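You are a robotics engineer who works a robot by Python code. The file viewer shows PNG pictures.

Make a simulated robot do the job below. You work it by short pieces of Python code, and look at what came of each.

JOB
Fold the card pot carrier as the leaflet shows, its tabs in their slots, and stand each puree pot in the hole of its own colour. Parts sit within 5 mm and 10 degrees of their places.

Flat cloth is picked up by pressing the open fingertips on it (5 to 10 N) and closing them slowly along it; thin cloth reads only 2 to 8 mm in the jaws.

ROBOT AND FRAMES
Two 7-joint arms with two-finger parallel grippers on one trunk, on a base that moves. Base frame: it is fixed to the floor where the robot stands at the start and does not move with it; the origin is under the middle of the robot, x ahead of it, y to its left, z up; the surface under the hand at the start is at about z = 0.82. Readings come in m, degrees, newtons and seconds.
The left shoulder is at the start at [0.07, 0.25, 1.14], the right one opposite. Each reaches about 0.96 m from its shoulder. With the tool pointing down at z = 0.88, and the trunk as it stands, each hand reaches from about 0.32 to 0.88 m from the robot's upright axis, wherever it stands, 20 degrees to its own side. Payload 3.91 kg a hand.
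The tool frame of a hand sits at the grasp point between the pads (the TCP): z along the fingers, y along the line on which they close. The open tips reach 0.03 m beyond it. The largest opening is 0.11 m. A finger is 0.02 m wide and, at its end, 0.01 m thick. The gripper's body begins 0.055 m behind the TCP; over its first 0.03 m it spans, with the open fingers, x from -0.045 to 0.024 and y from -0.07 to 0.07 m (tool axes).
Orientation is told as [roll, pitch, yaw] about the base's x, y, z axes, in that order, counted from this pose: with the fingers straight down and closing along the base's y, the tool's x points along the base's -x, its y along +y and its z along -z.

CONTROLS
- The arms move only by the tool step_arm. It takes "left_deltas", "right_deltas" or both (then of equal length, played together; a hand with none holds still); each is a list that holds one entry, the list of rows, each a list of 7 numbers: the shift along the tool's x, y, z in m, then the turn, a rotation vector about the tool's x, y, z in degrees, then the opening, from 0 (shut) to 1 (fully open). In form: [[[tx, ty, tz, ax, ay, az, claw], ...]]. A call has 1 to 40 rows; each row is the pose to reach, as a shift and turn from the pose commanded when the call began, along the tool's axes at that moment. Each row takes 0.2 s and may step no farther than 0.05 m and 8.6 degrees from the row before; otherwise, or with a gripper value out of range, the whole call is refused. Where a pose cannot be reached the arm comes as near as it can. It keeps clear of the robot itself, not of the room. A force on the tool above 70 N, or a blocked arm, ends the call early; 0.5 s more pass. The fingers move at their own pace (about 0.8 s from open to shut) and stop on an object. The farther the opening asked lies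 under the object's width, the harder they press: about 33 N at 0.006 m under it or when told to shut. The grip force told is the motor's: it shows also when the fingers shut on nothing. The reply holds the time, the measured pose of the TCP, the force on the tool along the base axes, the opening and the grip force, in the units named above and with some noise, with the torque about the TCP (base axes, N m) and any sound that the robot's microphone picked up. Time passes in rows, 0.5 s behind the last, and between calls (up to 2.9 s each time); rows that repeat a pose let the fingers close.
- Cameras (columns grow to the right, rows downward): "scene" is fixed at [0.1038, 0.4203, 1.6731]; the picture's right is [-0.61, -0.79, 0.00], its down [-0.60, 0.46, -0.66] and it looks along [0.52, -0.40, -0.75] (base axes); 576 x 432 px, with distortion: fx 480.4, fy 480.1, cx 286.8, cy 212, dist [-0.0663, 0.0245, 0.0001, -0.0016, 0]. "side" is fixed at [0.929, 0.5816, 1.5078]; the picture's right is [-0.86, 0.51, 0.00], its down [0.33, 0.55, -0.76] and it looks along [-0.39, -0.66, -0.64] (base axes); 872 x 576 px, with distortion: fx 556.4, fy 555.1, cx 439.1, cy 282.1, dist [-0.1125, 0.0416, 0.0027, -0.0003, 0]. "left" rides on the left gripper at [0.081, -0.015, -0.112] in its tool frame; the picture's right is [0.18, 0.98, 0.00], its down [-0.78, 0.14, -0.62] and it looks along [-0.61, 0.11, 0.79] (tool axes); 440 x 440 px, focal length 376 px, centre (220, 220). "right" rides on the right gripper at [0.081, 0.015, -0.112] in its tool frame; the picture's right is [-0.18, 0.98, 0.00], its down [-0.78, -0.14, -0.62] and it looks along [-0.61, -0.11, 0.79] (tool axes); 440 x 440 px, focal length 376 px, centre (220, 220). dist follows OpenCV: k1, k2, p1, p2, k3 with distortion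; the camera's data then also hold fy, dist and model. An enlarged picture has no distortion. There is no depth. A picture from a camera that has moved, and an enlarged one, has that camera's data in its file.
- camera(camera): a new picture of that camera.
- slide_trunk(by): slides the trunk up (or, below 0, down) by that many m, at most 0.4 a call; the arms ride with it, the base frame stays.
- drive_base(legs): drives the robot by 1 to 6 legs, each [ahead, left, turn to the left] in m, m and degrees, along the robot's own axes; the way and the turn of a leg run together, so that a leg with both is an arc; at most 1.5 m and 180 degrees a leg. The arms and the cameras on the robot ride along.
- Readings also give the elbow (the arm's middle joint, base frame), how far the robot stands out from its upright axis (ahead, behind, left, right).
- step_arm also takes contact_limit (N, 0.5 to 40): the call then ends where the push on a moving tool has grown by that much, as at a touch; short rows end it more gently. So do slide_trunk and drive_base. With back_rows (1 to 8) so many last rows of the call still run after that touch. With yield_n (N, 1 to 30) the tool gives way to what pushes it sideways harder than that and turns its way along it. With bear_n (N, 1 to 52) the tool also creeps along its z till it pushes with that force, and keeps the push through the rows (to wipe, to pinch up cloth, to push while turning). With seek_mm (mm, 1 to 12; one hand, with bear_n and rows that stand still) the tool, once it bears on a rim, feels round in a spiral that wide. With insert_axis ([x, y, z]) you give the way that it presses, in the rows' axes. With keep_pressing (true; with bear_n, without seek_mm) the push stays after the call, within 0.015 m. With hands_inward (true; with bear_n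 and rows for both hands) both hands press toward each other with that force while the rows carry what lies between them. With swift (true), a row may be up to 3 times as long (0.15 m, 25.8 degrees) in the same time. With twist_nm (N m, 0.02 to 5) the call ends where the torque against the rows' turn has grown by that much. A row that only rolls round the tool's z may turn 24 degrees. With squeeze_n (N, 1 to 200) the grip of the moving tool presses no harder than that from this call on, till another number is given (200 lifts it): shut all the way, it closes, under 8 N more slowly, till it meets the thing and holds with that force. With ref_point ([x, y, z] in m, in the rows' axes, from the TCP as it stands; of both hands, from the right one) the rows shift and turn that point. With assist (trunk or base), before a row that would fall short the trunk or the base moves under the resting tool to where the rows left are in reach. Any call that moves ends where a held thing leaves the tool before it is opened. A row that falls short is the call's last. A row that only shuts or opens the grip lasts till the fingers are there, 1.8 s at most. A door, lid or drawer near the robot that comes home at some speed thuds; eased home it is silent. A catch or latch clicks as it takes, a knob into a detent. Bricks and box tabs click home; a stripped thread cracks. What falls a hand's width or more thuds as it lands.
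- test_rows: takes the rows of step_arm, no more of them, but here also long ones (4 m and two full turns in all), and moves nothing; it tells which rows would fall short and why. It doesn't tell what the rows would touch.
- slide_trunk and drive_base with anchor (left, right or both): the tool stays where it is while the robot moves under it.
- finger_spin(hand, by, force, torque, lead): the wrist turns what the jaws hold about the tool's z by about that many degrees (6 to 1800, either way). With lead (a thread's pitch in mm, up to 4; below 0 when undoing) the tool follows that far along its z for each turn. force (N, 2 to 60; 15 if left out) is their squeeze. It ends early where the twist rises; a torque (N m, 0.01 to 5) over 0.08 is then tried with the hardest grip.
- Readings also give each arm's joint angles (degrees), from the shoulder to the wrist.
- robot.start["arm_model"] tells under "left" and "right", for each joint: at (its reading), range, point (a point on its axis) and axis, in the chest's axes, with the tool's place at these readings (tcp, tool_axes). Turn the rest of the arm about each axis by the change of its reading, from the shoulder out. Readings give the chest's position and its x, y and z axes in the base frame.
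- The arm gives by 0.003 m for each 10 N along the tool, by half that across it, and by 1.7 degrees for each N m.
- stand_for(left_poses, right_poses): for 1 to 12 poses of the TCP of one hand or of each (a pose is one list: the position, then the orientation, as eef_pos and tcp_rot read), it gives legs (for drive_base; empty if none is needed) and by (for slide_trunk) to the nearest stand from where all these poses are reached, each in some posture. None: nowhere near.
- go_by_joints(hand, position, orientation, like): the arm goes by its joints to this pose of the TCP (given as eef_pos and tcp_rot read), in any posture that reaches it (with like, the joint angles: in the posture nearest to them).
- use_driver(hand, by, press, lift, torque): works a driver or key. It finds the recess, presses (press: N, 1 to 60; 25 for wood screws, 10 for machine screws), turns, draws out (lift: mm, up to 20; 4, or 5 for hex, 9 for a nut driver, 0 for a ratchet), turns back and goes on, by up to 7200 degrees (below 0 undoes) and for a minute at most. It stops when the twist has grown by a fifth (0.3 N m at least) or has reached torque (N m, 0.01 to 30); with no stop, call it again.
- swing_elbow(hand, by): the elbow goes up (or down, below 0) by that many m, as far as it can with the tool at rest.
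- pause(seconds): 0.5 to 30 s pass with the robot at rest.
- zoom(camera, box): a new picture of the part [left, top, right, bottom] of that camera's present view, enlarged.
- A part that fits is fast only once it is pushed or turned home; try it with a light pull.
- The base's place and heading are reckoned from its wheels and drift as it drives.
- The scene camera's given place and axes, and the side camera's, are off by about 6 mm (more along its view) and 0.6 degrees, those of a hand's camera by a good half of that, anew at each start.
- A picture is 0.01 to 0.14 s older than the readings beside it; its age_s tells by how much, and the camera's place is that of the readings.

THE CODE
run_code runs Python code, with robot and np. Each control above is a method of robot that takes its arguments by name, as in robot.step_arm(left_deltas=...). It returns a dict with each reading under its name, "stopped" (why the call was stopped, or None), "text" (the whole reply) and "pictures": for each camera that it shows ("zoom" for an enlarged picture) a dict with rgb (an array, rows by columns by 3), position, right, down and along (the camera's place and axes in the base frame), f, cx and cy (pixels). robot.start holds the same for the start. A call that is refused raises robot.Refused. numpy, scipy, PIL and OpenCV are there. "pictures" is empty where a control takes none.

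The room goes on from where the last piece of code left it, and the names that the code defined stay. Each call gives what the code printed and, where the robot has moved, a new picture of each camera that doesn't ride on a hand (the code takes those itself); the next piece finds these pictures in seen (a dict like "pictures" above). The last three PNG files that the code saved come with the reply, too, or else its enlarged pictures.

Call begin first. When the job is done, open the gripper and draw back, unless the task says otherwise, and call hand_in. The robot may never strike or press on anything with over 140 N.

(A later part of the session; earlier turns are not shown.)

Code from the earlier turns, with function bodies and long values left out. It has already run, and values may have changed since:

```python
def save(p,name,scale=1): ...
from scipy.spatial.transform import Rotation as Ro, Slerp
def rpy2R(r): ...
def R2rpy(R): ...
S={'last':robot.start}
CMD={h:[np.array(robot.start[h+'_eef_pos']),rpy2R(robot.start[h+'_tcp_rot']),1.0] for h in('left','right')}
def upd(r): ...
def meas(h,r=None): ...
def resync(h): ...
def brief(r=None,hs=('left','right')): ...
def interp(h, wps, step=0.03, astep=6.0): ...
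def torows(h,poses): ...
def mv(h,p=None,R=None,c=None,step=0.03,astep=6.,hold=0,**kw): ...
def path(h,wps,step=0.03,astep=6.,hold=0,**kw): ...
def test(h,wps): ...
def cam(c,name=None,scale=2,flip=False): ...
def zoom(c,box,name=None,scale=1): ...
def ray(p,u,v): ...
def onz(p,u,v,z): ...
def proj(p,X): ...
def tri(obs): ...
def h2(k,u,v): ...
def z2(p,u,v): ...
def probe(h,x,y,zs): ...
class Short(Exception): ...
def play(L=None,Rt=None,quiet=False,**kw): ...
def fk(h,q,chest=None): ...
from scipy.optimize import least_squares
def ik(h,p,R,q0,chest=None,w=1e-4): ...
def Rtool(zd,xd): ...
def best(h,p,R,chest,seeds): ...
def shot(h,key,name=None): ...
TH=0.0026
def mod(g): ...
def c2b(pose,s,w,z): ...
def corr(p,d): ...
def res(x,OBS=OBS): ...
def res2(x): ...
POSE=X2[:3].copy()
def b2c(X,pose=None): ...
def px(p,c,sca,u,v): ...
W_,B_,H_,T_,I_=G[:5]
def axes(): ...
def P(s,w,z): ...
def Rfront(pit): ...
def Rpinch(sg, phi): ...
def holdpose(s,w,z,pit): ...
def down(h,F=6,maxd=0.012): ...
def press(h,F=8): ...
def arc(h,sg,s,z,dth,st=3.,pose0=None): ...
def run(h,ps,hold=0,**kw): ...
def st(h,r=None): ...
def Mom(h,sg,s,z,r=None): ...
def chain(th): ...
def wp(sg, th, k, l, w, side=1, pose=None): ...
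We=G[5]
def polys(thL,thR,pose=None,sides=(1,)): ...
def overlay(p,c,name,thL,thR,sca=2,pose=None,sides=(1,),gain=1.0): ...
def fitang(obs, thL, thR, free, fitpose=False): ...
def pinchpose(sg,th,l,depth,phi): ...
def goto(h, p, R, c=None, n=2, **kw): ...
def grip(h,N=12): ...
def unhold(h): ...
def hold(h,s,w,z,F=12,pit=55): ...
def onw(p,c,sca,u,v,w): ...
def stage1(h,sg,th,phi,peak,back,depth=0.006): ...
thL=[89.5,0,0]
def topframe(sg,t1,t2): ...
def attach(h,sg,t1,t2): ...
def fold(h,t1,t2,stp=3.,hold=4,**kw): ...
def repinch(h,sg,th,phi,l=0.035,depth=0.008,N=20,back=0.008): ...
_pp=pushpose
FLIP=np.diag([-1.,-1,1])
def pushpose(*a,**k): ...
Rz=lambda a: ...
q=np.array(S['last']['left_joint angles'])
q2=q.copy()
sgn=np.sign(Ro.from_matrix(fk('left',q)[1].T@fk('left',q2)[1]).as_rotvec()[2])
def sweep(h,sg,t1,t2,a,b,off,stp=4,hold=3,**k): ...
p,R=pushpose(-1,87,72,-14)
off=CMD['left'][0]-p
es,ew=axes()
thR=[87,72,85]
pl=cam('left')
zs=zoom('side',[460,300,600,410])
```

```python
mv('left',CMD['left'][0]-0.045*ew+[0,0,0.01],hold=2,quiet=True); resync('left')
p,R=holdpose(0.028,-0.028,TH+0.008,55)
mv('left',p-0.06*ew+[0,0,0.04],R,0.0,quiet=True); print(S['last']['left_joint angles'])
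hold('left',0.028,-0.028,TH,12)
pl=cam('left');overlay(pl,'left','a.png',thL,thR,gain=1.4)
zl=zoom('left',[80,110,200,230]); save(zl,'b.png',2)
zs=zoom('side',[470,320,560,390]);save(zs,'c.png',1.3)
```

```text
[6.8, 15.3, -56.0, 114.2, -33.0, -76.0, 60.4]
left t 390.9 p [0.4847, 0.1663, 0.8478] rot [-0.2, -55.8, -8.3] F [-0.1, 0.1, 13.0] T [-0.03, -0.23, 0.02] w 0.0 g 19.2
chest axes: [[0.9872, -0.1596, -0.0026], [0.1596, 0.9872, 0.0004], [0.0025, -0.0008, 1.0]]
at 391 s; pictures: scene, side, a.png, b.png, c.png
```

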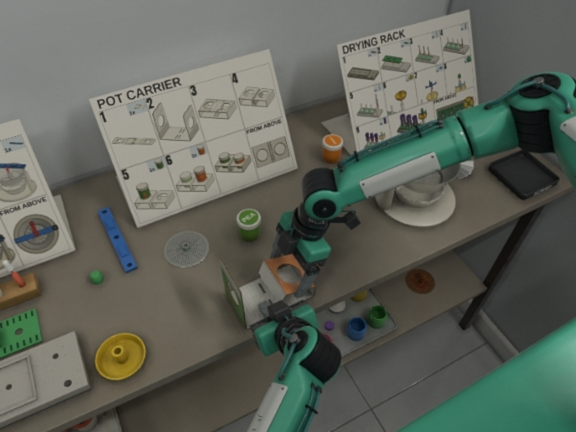

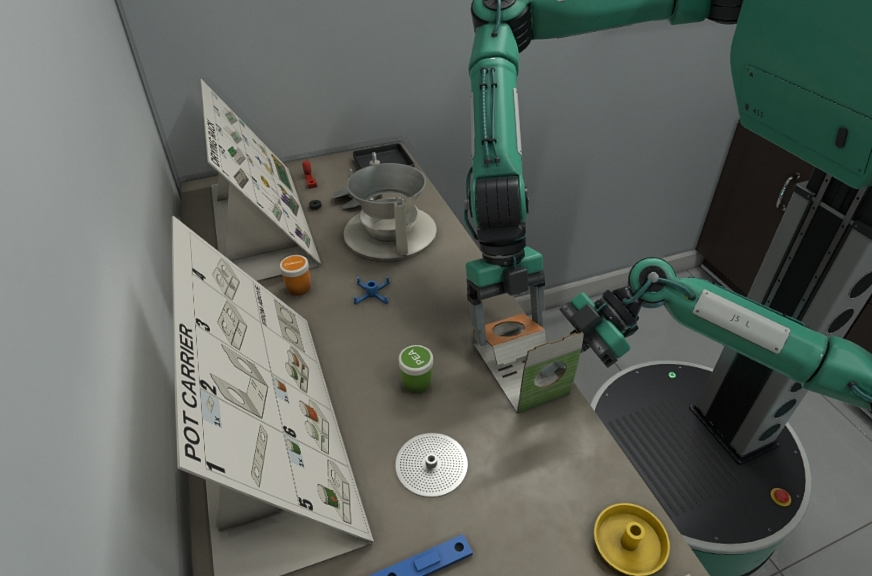

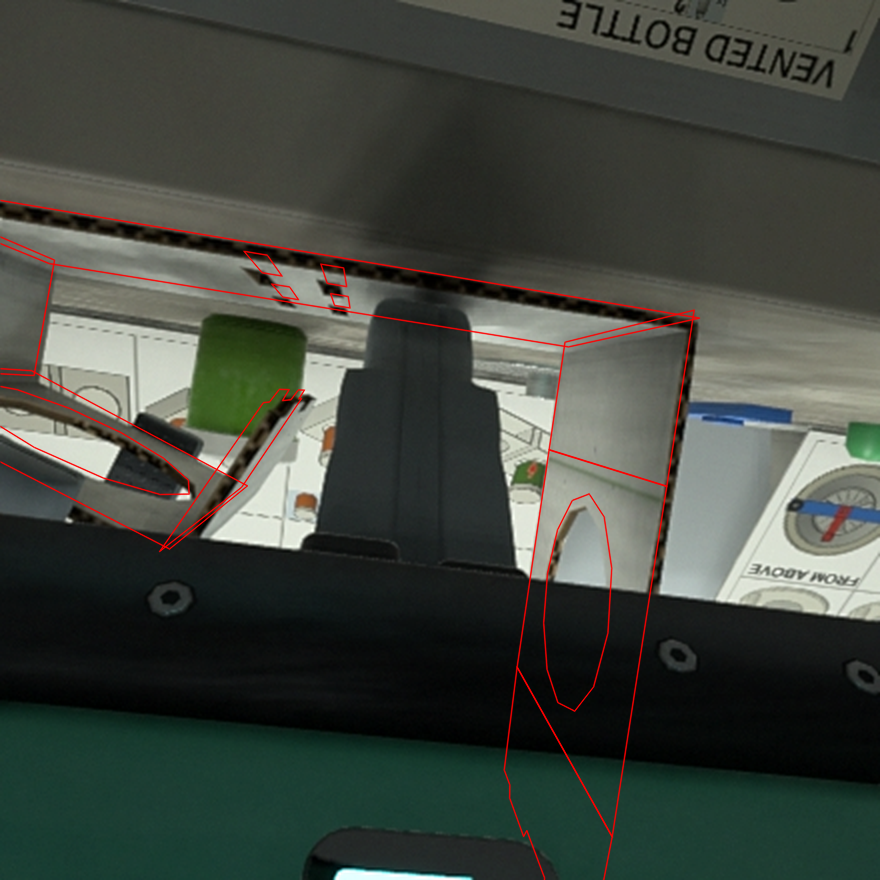

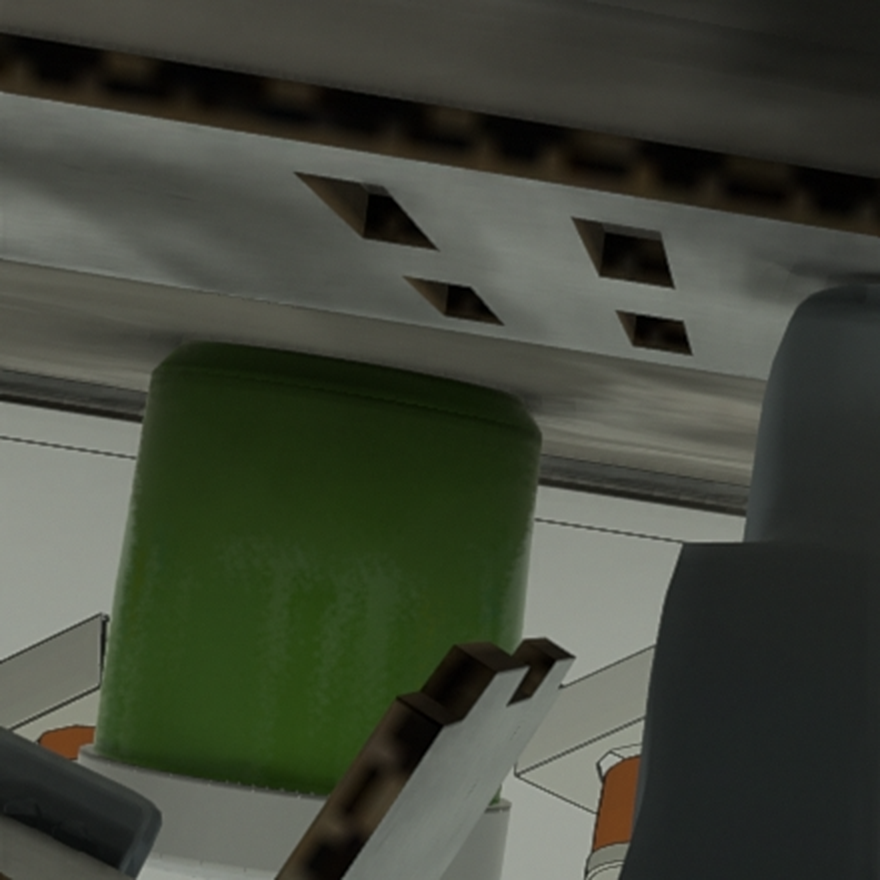

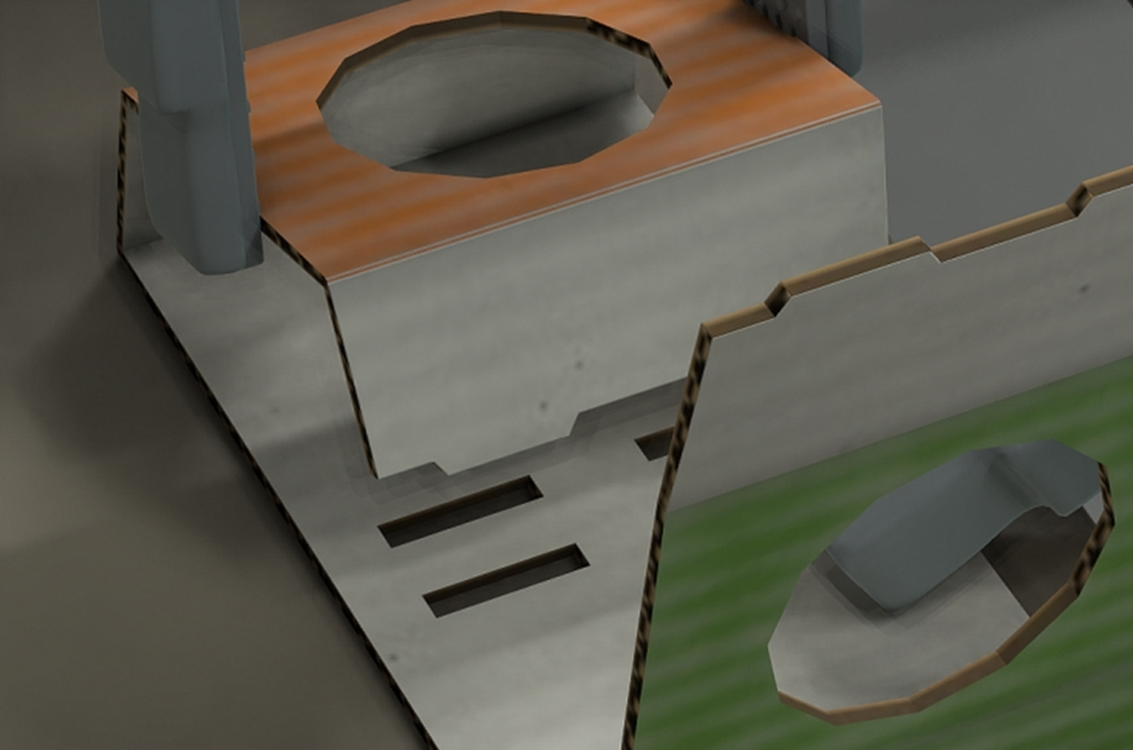

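```python
sa=onw(zl,'left',2,295,172,-0.0348); sb=onw(zl,'left',2,385,186,-0.0348); slot=(sa+sb)/2
print(sa,sb,onw(zl,'left',2,365,237,-0.0089),onw(zl,'left',2,440,250,-0.0089))
tab=(onw(zl,'left',2,457,644,-0.0318)+onw(zl,'left',2,497,669,-0.0318))/2; print('tab',tab,'rel',tab-slot)
def tiptab(t1,t2,t3):
    Ps,Ds=chain([t1,t2,t3]); return Ps[3]+0.003*Ds[2]
for t3 in(83,85,87): print(t3,tiptab(87,72,t3)-[0.0073,TH])
def solve(target,t3,g):
    s=least_squares(lambda x:(tiptab(x[0],x[1],t3)-target)*1000,g); return s.x
for z in(0.005,0.002,0,-0.0026): print(z,solve(np.array([0.0073,TH+z]),84,[85,90]))
```

```text
[-0.0096 -0.0348  0.0058] [-0.005  -0.0348  0.0057] [-0.0095 -0.0089  0.0055] [-0.0049 -0.0089  0.0055]
tab [ 0.0028 -0.0318  0.0294] rel [0.01   0.003  0.0236]
83 [-0.0098  0.0261]
85 [-0.0087  0.0256]
87 [-0.0076  0.0251]
0.005 [78.438  95.2174]
0.002 [80.5177 95.5703]
0 [82.0389 95.6833]
-0.0026 [84.1742 95.6833]
at 391 s; pictures: none, as the robot has not moved
```

```python
t=solve(np.array([0.0073,TH+0.0075]),83,[85,90]);print(t)
fold('right',*t.round(1),stp=2)
zl=zoom('left',[95,110,185,200]); save(zl,'a.png',2)
zs=zoom('side',[470,320,560,390]);save(zs,'b.png',1.3)
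```

```text
[75.8618 95.7987]
(np.float64(75.9), np.float64(95.8)) right tip [-0.045   0.0012  0.0309] cmdtip [-0.0456 -0.0006  0.0314] F(s,w,z) [ 2.  -0.7  0.6] Tw 0.154 w 0.0909 g 19.4 | other F [-0.3, 0.6, 11.7]
at 394 s; pictures: scene, side, a.png, b.png
```

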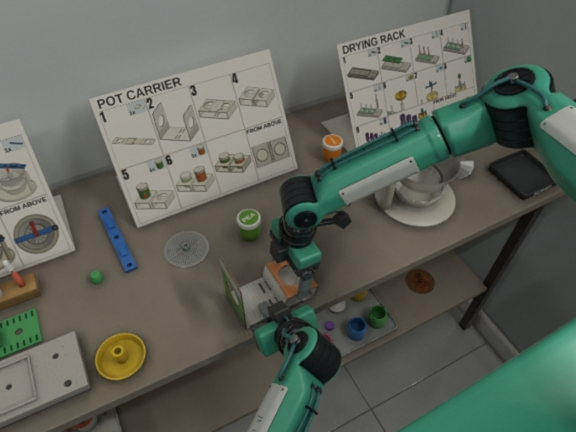

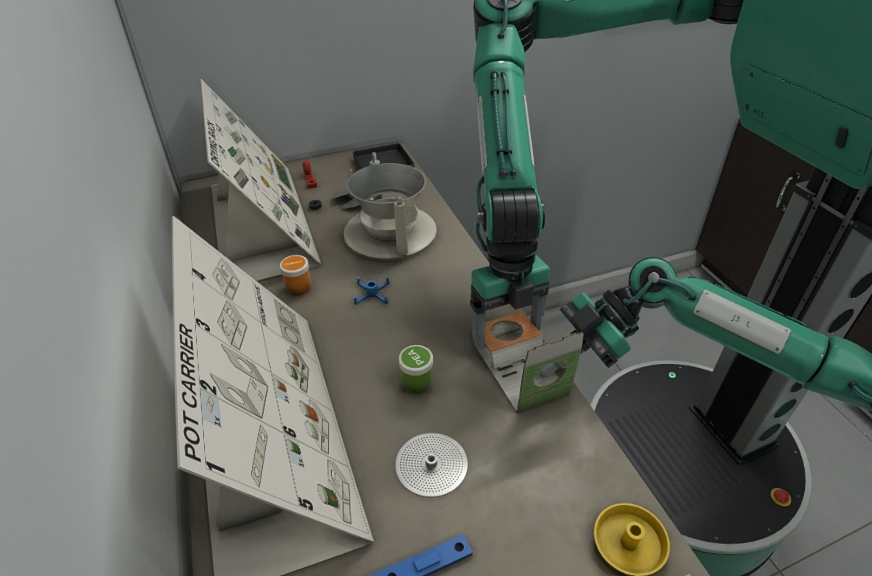

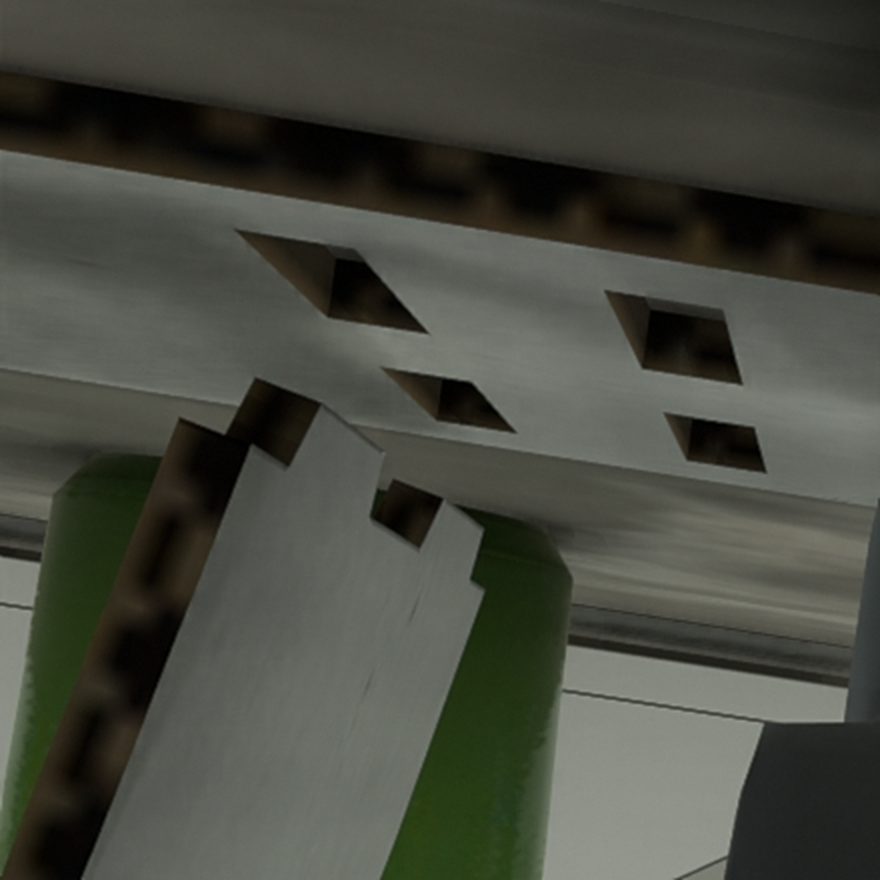

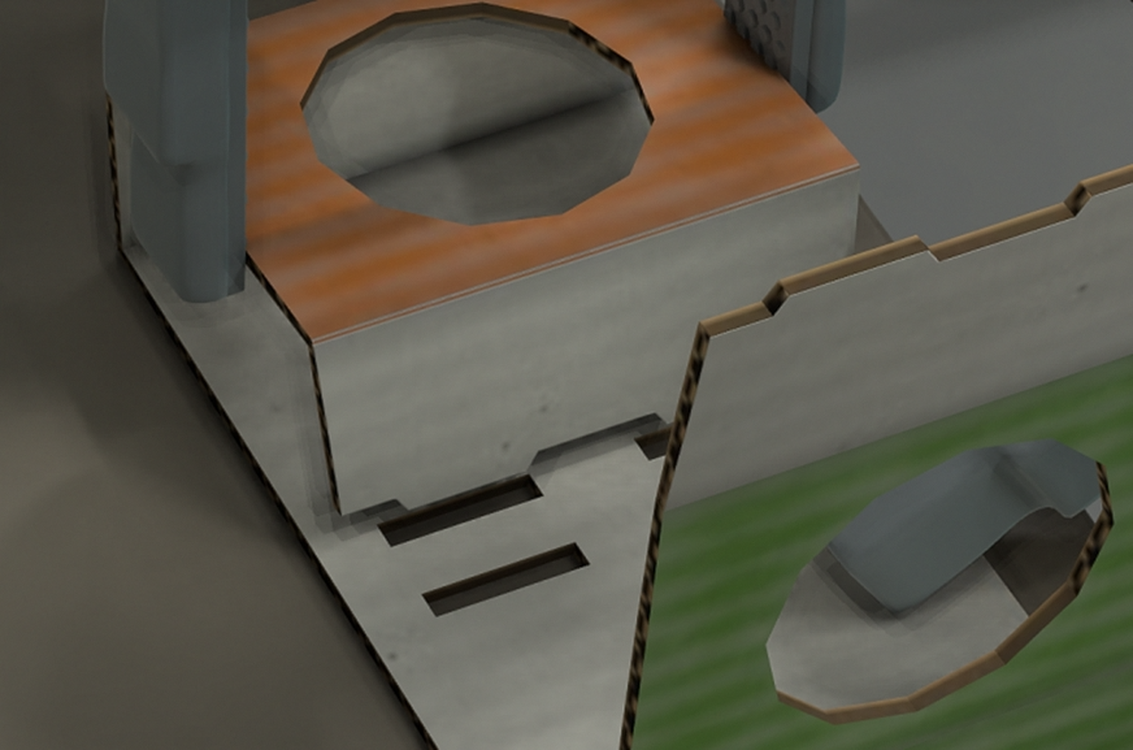

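```python
slot=(onw(zl,'left',2,234,229,-0.0348)+onw(zl,'left',2,355,249,-0.0348))/2
ta,tb=onw(zl,'left',2,256,378,-0.0318),onw(zl,'left',2,320,402,-0.0318); print(slot,ta-slot,tb-slot)
slot2=(onw(zl,'left',2,437,420,0.0348)+onw(zl,'left',2,517,433,0.0348))/2; print(slot2,onw(zl,'left',2,483,531,0.0318)-slot2)
```

```text
[-0.0073 -0.0348  0.004 ] [-0.0013  0.003   0.0053] [0.0013 0.003  0.0058]
[-0.0072  0.0348  0.0036] [ 0.0015 -0.003   0.0061]
at 394 s; pictures: none, as the robot has not moved
```

```python
for z in(0.004,0.0015,0.0):
    t=solve(np.array([0.0073,TH+z]),83,[85,90]); r=fold('right',*map(float,t.round(2)),stp=1)
zl=zoom('left',[95,110,185,200]); save(zl,'a.png',2)
zs=zoom('side',[470,320,560,390]);save(zs,'b.png',1.3)
print(r['text'])
```

```text
(78.07, 96.4) right tip [-0.0446  0.0007  0.0311] cmdtip [-0.0446 -0.0006  0.0298] F(s,w,z) [ 1.5 -2.4 -0.4] Tw 0.052 w 0.0909 g 18.9 | other F [0.3, 0.1, 13.2]
(79.85, 96.65) right tip [-0.0424  0.001   0.0302] cmdtip [-0.0437 -0.0006  0.0286] F(s,w,z) [ 0.8 -0.1  0. ] Tw 0.079 w 0.0909 g 19.8 | other F [-0.4, -0.3, 12.1]
  >> heard: click, click
(81.0, 96.73) right tip [-0.0419 -0.0004  0.0278] cmdtip [-0.0432 -0.0006  0.0279] F(s,w,z) [ 0.9  0.5 -0.3] Tw 0.035 w 0.0909 g 19.4 | other F [-0.7, 0.7, 11.2]
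t: 398.5
left_eef_pos: [0.4842, 0.1671, 0.8477]
left_tcp_rot: [-0.1, -55.7, -8.3]
left_contact_force: [-0.7, 0.7, 11.2]
left_mean force: [-0.29, -0.15, 11.75]
left_still pressing with: 12
left_torque: [-0.05, -0.22, 0.04]
left_width: 0.0
left_grip_force: 18.9
left_joint angles: [10.8, 13.4, -53.7, 101.3, -31.4, -66.6, 63.6]
left_elbow: [0.1638, 0.5233, 0.9333]
right_eef_pos: [0.5193, 0.0931, 0.8782]
right_tcp_rot: [-0.3, 0.3, 81.6]
right_contact_force: [0.6, 0.8, -0.3]
right_mean force: [0.69, 0.35, -0.19]
right_torque: [0.03, -0.04, -0.01]
right_width: 0.0909
right_grip_force: 19.4
right_joint angles: [82.5, 14.9, -117.5, 83.8, 84.7, -60.3, -18.6]
right_elbow: [0.3516, -0.1815, 1.2568]
right joints allow a turn about the tool's z of: [190.0, -150.0]
trunk travel left (down, up): [-0.751, 0.189]
robot x, y, heading: [-0.0463, 0.2226, -9.1]
stands out: [0.639, 0.29, 0.402, 0.418]
chest position: [-0.0413, 0.2226, 1.3166]
chest axes: [[0.9872, -0.1596, -0.0026], [0.1596, 0.9872, 0.0], [0.0026, -0.0004, 1.0]]
heard: click, click
at 399 s; pictures: scene, side, a.png, b.png
```

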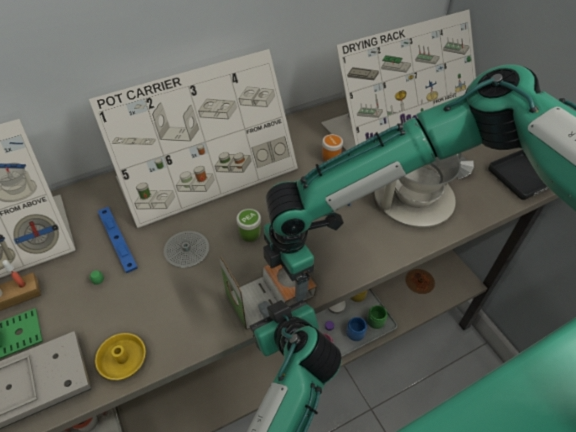

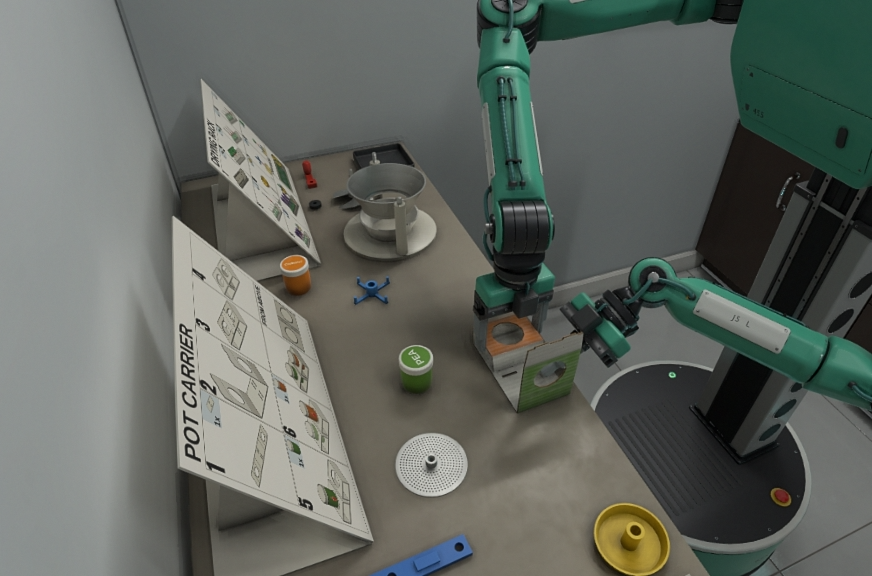

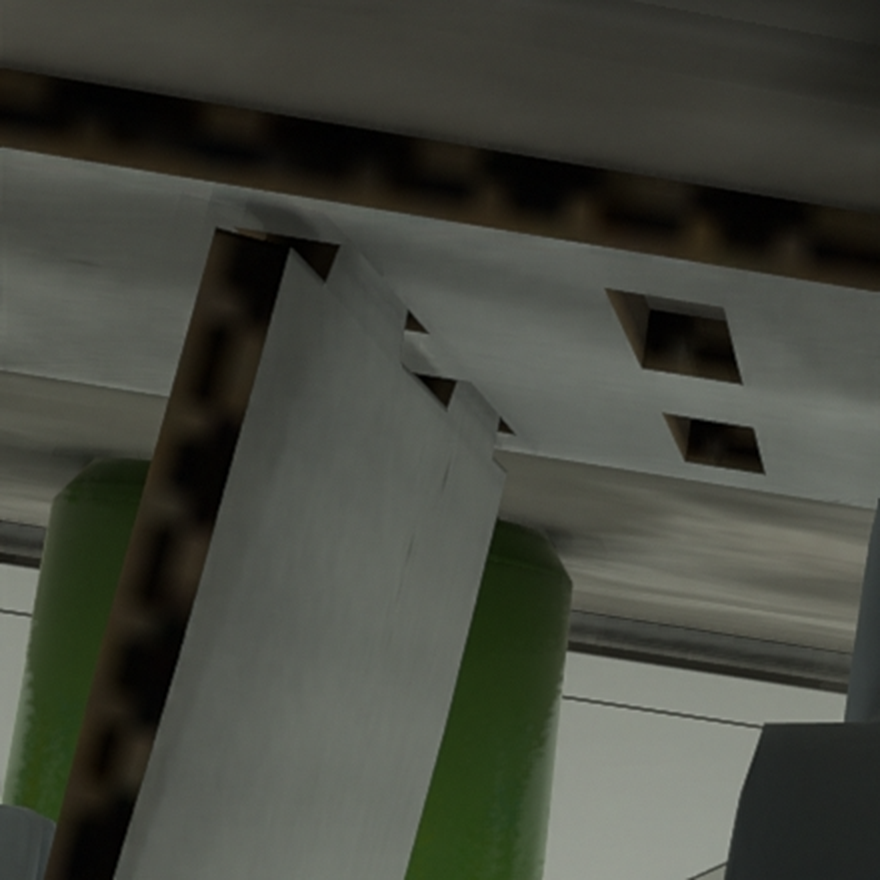

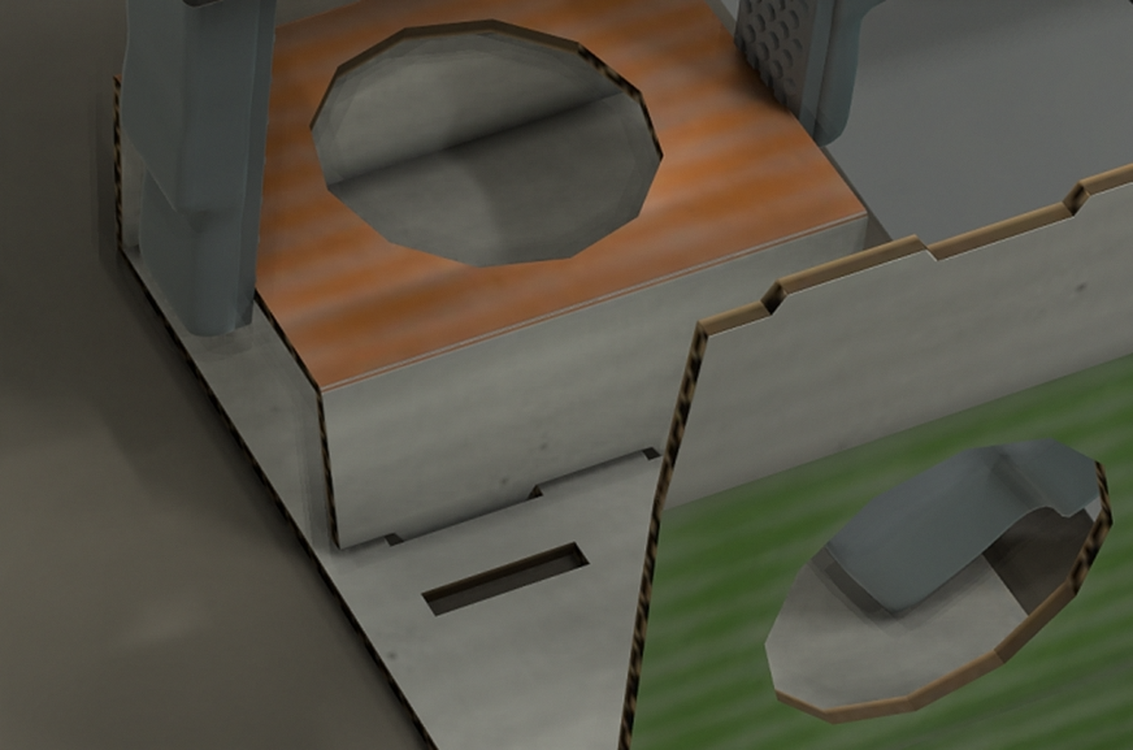

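```python
fold('right',84,95.0,1); fold('right',89.5,89.6,1.5)
zl=zoom('left',[95,110,185,200]); save(zl,'a.png',2)
mv('right',c=1.0,hold=4,quiet=True)
mv('right',CMD['right'][0]+[0,0,0.06],hold=2,quiet=True)
mv('right',P(-0.16,0,0.16),Rpinch(-1,-5),hold=2)
thR=[90,90,90]
pl=cam('left');overlay(pl,'left','b.png',thL,thR,gain=1.4)
zs=zoom('side',[460,300,600,410]);overlay(zs,'side','c.png',thL,thR,1.3,sides=(-1,))
```

```text
(84, 95.0) right tip [-0.0419  0.0008  0.0279] cmdtip [-0.0416 -0.0006  0.0273] F(s,w,z) [-3.1 -0.3  0.2] Tw 0.098 w 0.0909 g 19.3 | other F [-0.6, -0.5, 12.2]
(89.5, 89.6) right tip [-0.0395  0.0022  0.0284] cmdtip [-0.0384 -0.0006  0.0274] F(s,w,z) [-4.6  1.  -0.3] Tw 0.068 w 0.0909 g 19.7 | other F [0.4, -0.1, 13.1]
right t 406.7 p [0.5028, -0.0232, 0.9816] rot [-0.4, -4.6, 82.0] F [0.0, 0.6, -0.1] T [-0.01, 0.0, 0.02] w 0.1098 g 0.1
at 407 s; pictures: scene, side, a.png, b.png, c.png
```

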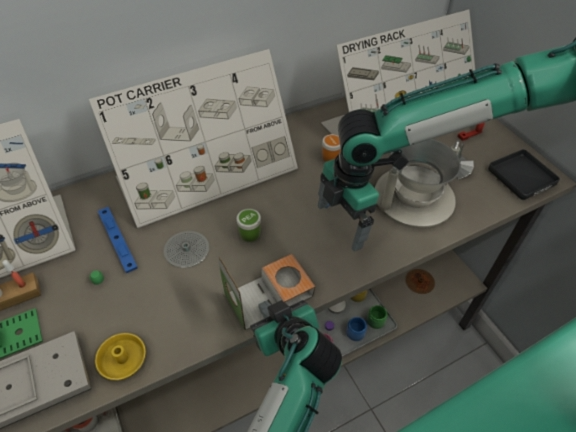

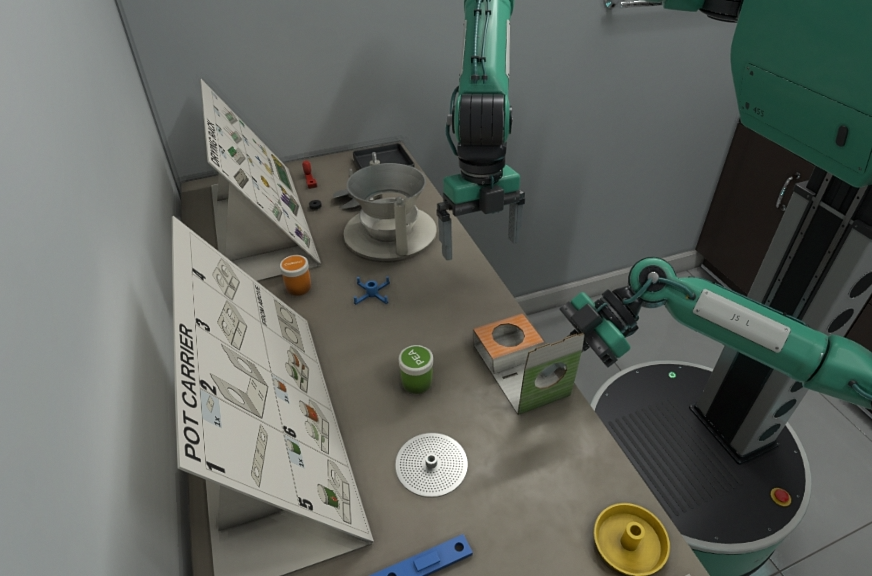

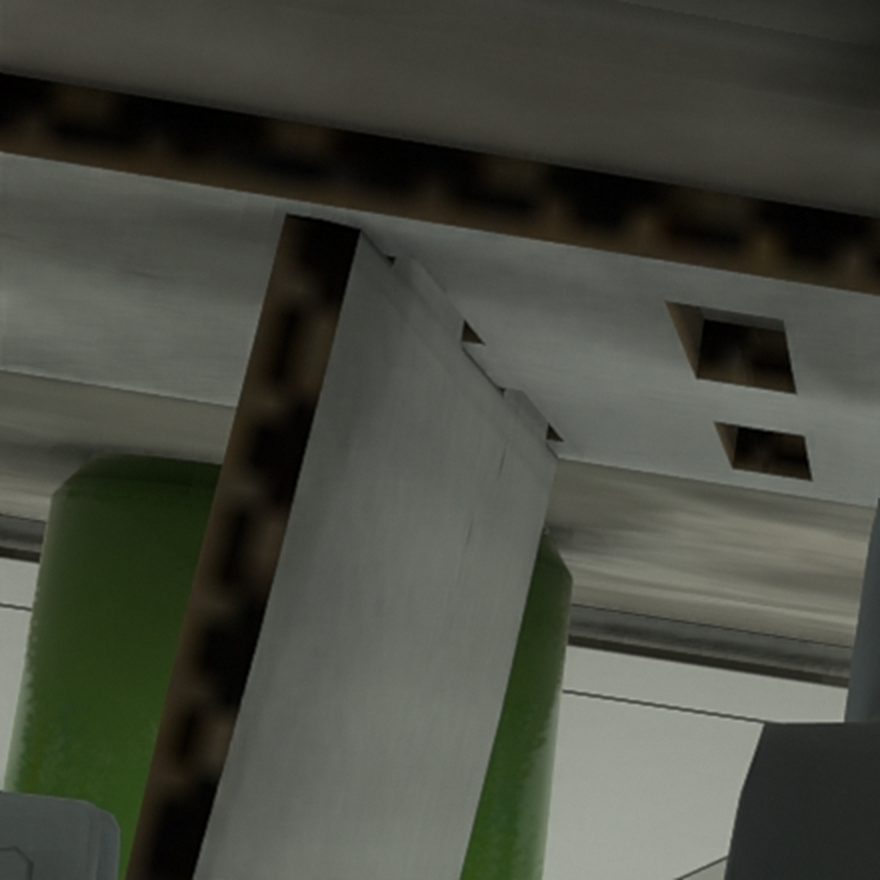

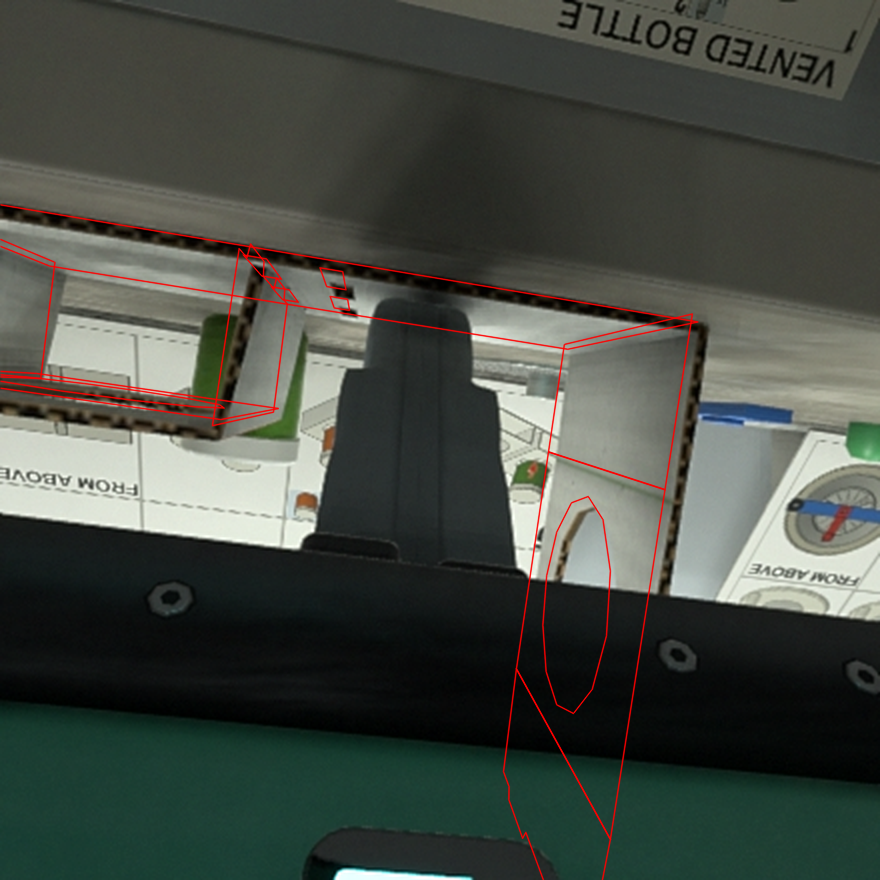

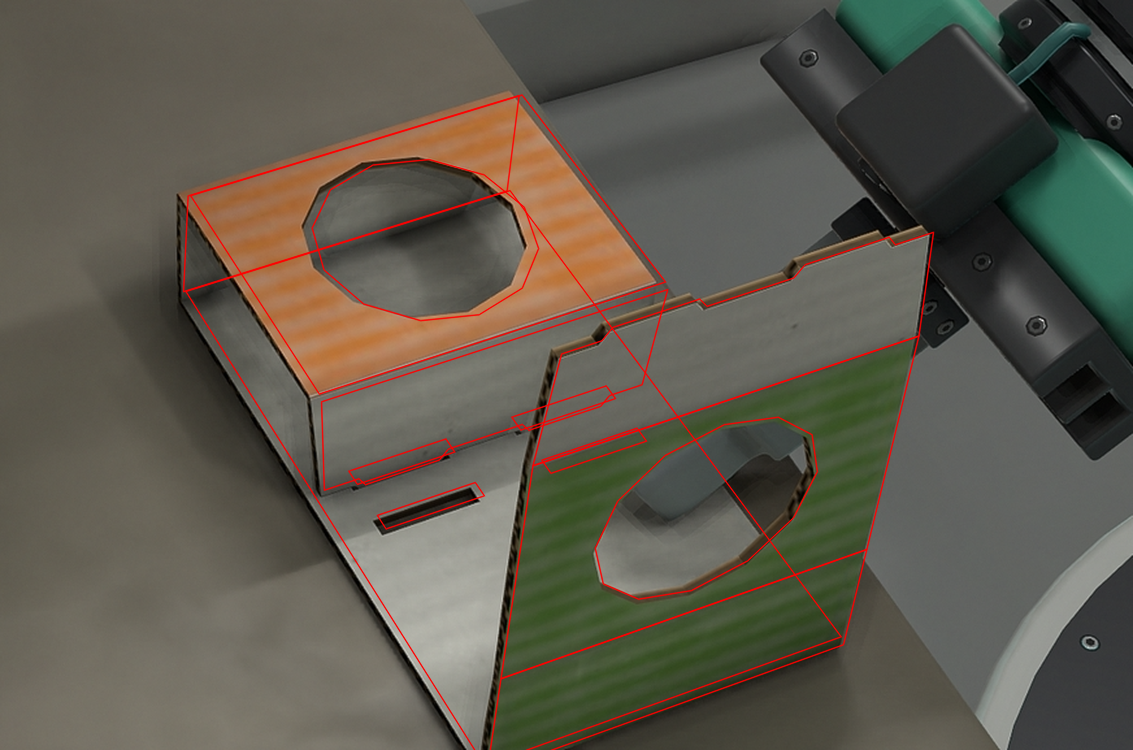

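```python
t,po=fitang([(zs,'side',1.3,(177,194),(-1,1,0,W_/2,-1)),(zs,'side',1.3,(511,92),(-1,1,0,-W_/2,-1)),(zs,'side',1.3,(311,395),(-1,1,T_,W_/2,-1)),(zs,'side',1.3,(656,282),(-1,1,T_,-W_/2,-1)),
(zs,'side',1.3,(373,521),('b',.0051,.0348)),(zs,'side',1.3,(472,487),('b',.0051,.0089)),(zs,'side',1.3,(481,500),('b',.0095,.0089)),(zs,'side',1.3,(383,534),('b',.0095,.0348)),(zs,'side',1.3,(319,495),(-1,2,I_,We/2,-1)),
(zs,'side',1.3,(554,357),(1,2,I_,We/2,-1)),(zs,'side',1.3,(931,234),(1,2,I_,-We/2,-1)),(zs,'side',1.3,(843,646),(1,0,0,-W_/2,-1))],thL,thR,[0,3,4,5],True)
POSE[:]=po; thL=list(t[:3]); thR=list(t[3:])
unhold('left')
mv('left',P(0.2,-0.14,0.16),Rfront(40),quiet=True); print(S['last']['left_joint angles'])
mv('left',P(0.2,0,0.2),Rpinch(1,-10),1.0,hold=2,quiet=True); print(S['last']['left_joint angles'],S['last']['left_elbow'])
mv('right',P(-0.14,-0.14,0.14),Rfront(45),0.0,quiet=True); print(S['last']['right_joint angles'],S['last']['right_elbow'])
pl=cam('left');overlay(pl,'left','a.png',thL,thR,sides=(-1,))
```

```text
angles [89.8  0.   0.  85.5 95.3 86.2] pose [ 0.5274  0.1351 -7.857 ] res [ 3.5  0.1  0.1  0.2 -1.  -0.2 -1.3 -0.6  0.7 -0.5 -0.4  0.  -0.3  0.3 -0.5  0.  -0.6  0.4  3.8 -0.3 -2.2 -0.8 -2.   2. ]
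[3.8, 35.6, -35.4, 138.2, 2.4, -90.3, 49.5]
[46.9, 37.9, -47.3, 101.8, 66.4, -100.2, -40.4] [0.3447, 0.6504, 1.105]
[61.1, 42.1, -105.1, 134.0, 4.9, -89.1, 100.2] [0.2107, -0.3266, 1.162]
at 418 s; pictures: scene, side, a.png
```

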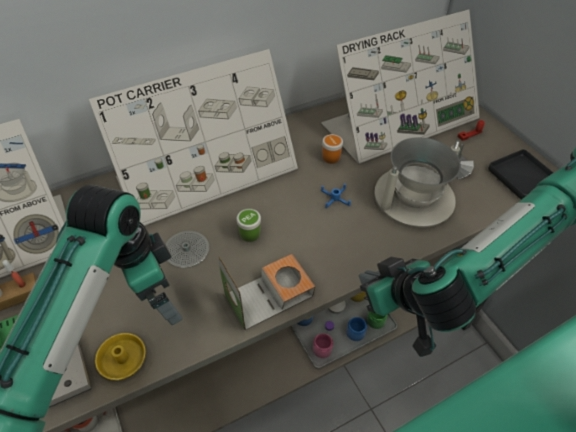

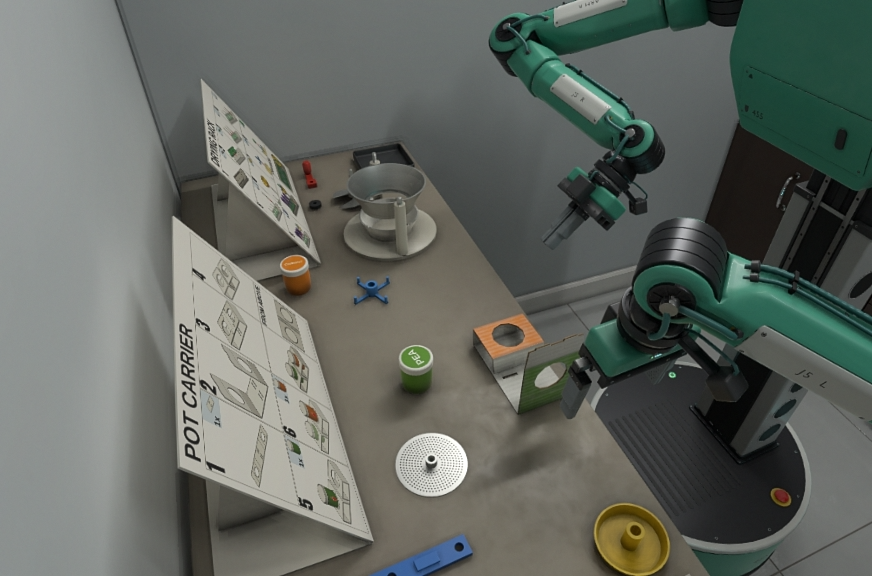

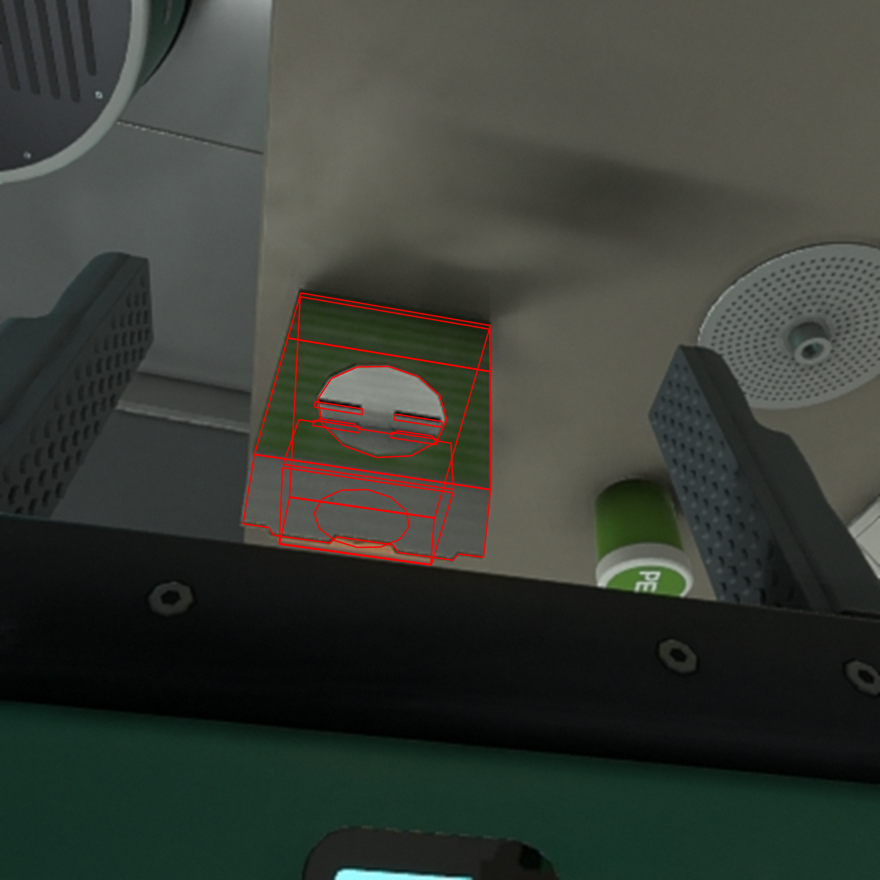

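```python
hold('right',-0.058,-0.036,0.0363,10,pit=63)
p,R=pinchpose(1,thL,0.035,0.008,-55)
mv('left',p-0.07*R[:,2],R,quiet=True); goto('left',p,R)
pl=cam('left');overlay(pl,'left','a.png',thL,thR,sides=(-1,))
repinch('left',1,thL,-55,N=20)
fold('left',89,25,2);fold('left',87,50);fold('left',86,72);fold('left',89,43,4)
mv('left',c=1.0,hold=4,quiet=True)
thL=[89.5,42,0]
p,R=pinchpose(1,thL,0.04,0.008,-55)
mv('left',p,R,hold=3,quiet=True)
pl=cam('left');overlay(pl,'left','b.png',thL,thR,sides=(-1,))
zs=zoom('side',[460,300,600,410]);overlay(zs,'side','c.png',thL,thR,1.3,sides=(-1,))
```

```text
right t 426.2 p [0.4617, 0.0857, 0.879] rot [-0.1, -63.9, -7.9] F [0.9, 0.1, 9.0] T [-0.06, -0.19, 0.0] w 0.0001 g 26.3
chest axes: [[0.9872, -0.1596, -0.003], [0.1596, 0.9872, -0.0006], [0.003, 0.0001, 1.0]]
left tip [0.0705 0.0003 0.0647] cmdtip [ 0.0713 -0.0005  0.0709] F(s,w,z) [ 0.6  1.  -0.1] Tw 0.048 w 0.0909 g 18.4 | other F [-0.2, -0.3, 10.7]
[25.9, 27.6, -34.8, 87.8, 85.4, -68.9, -65.9]
(89, 25) left tip [0.0578 0.001  0.0601] cmdtip [ 0.0576 -0.0005  0.0653] F(s,w,z) [-0.1 -0.7  2.7] Tw -0.073 w 0.0909 g 18.6 | other F [1.2, 0.1, 10.2]
(87, 50) left tip [ 0.0488 -0.0003  0.0497] cmdtip [ 0.0485 -0.0005  0.055 ] F(s,w,z) [0.4 1.2 4. ] Tw -0.03 w 0.0908 g 18.2 | other F [0.1, 0.7, 8.2]
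(86, 72) left tip [0.0432 0.     0.0409] cmdtip [ 0.0438 -0.0005  0.0428] F(s,w,z) [-0.8  0.3  7.1] Tw 0.142 w 0.0908 g 18.9 | other F [-1.7, 0.9, 10.6]
(89, 43) left tip [ 0.0494 -0.0005  0.0526] cmdtip [ 0.0491 -0.0005  0.0577] F(s,w,z) [-1.6  1.   2.8] Tw -0.111 w 0.0908 g 18.5 | other F [-1.3, 1.3, 10.3]
at 453 s; pictures: scene, side, a.png, b.png, c.png
```

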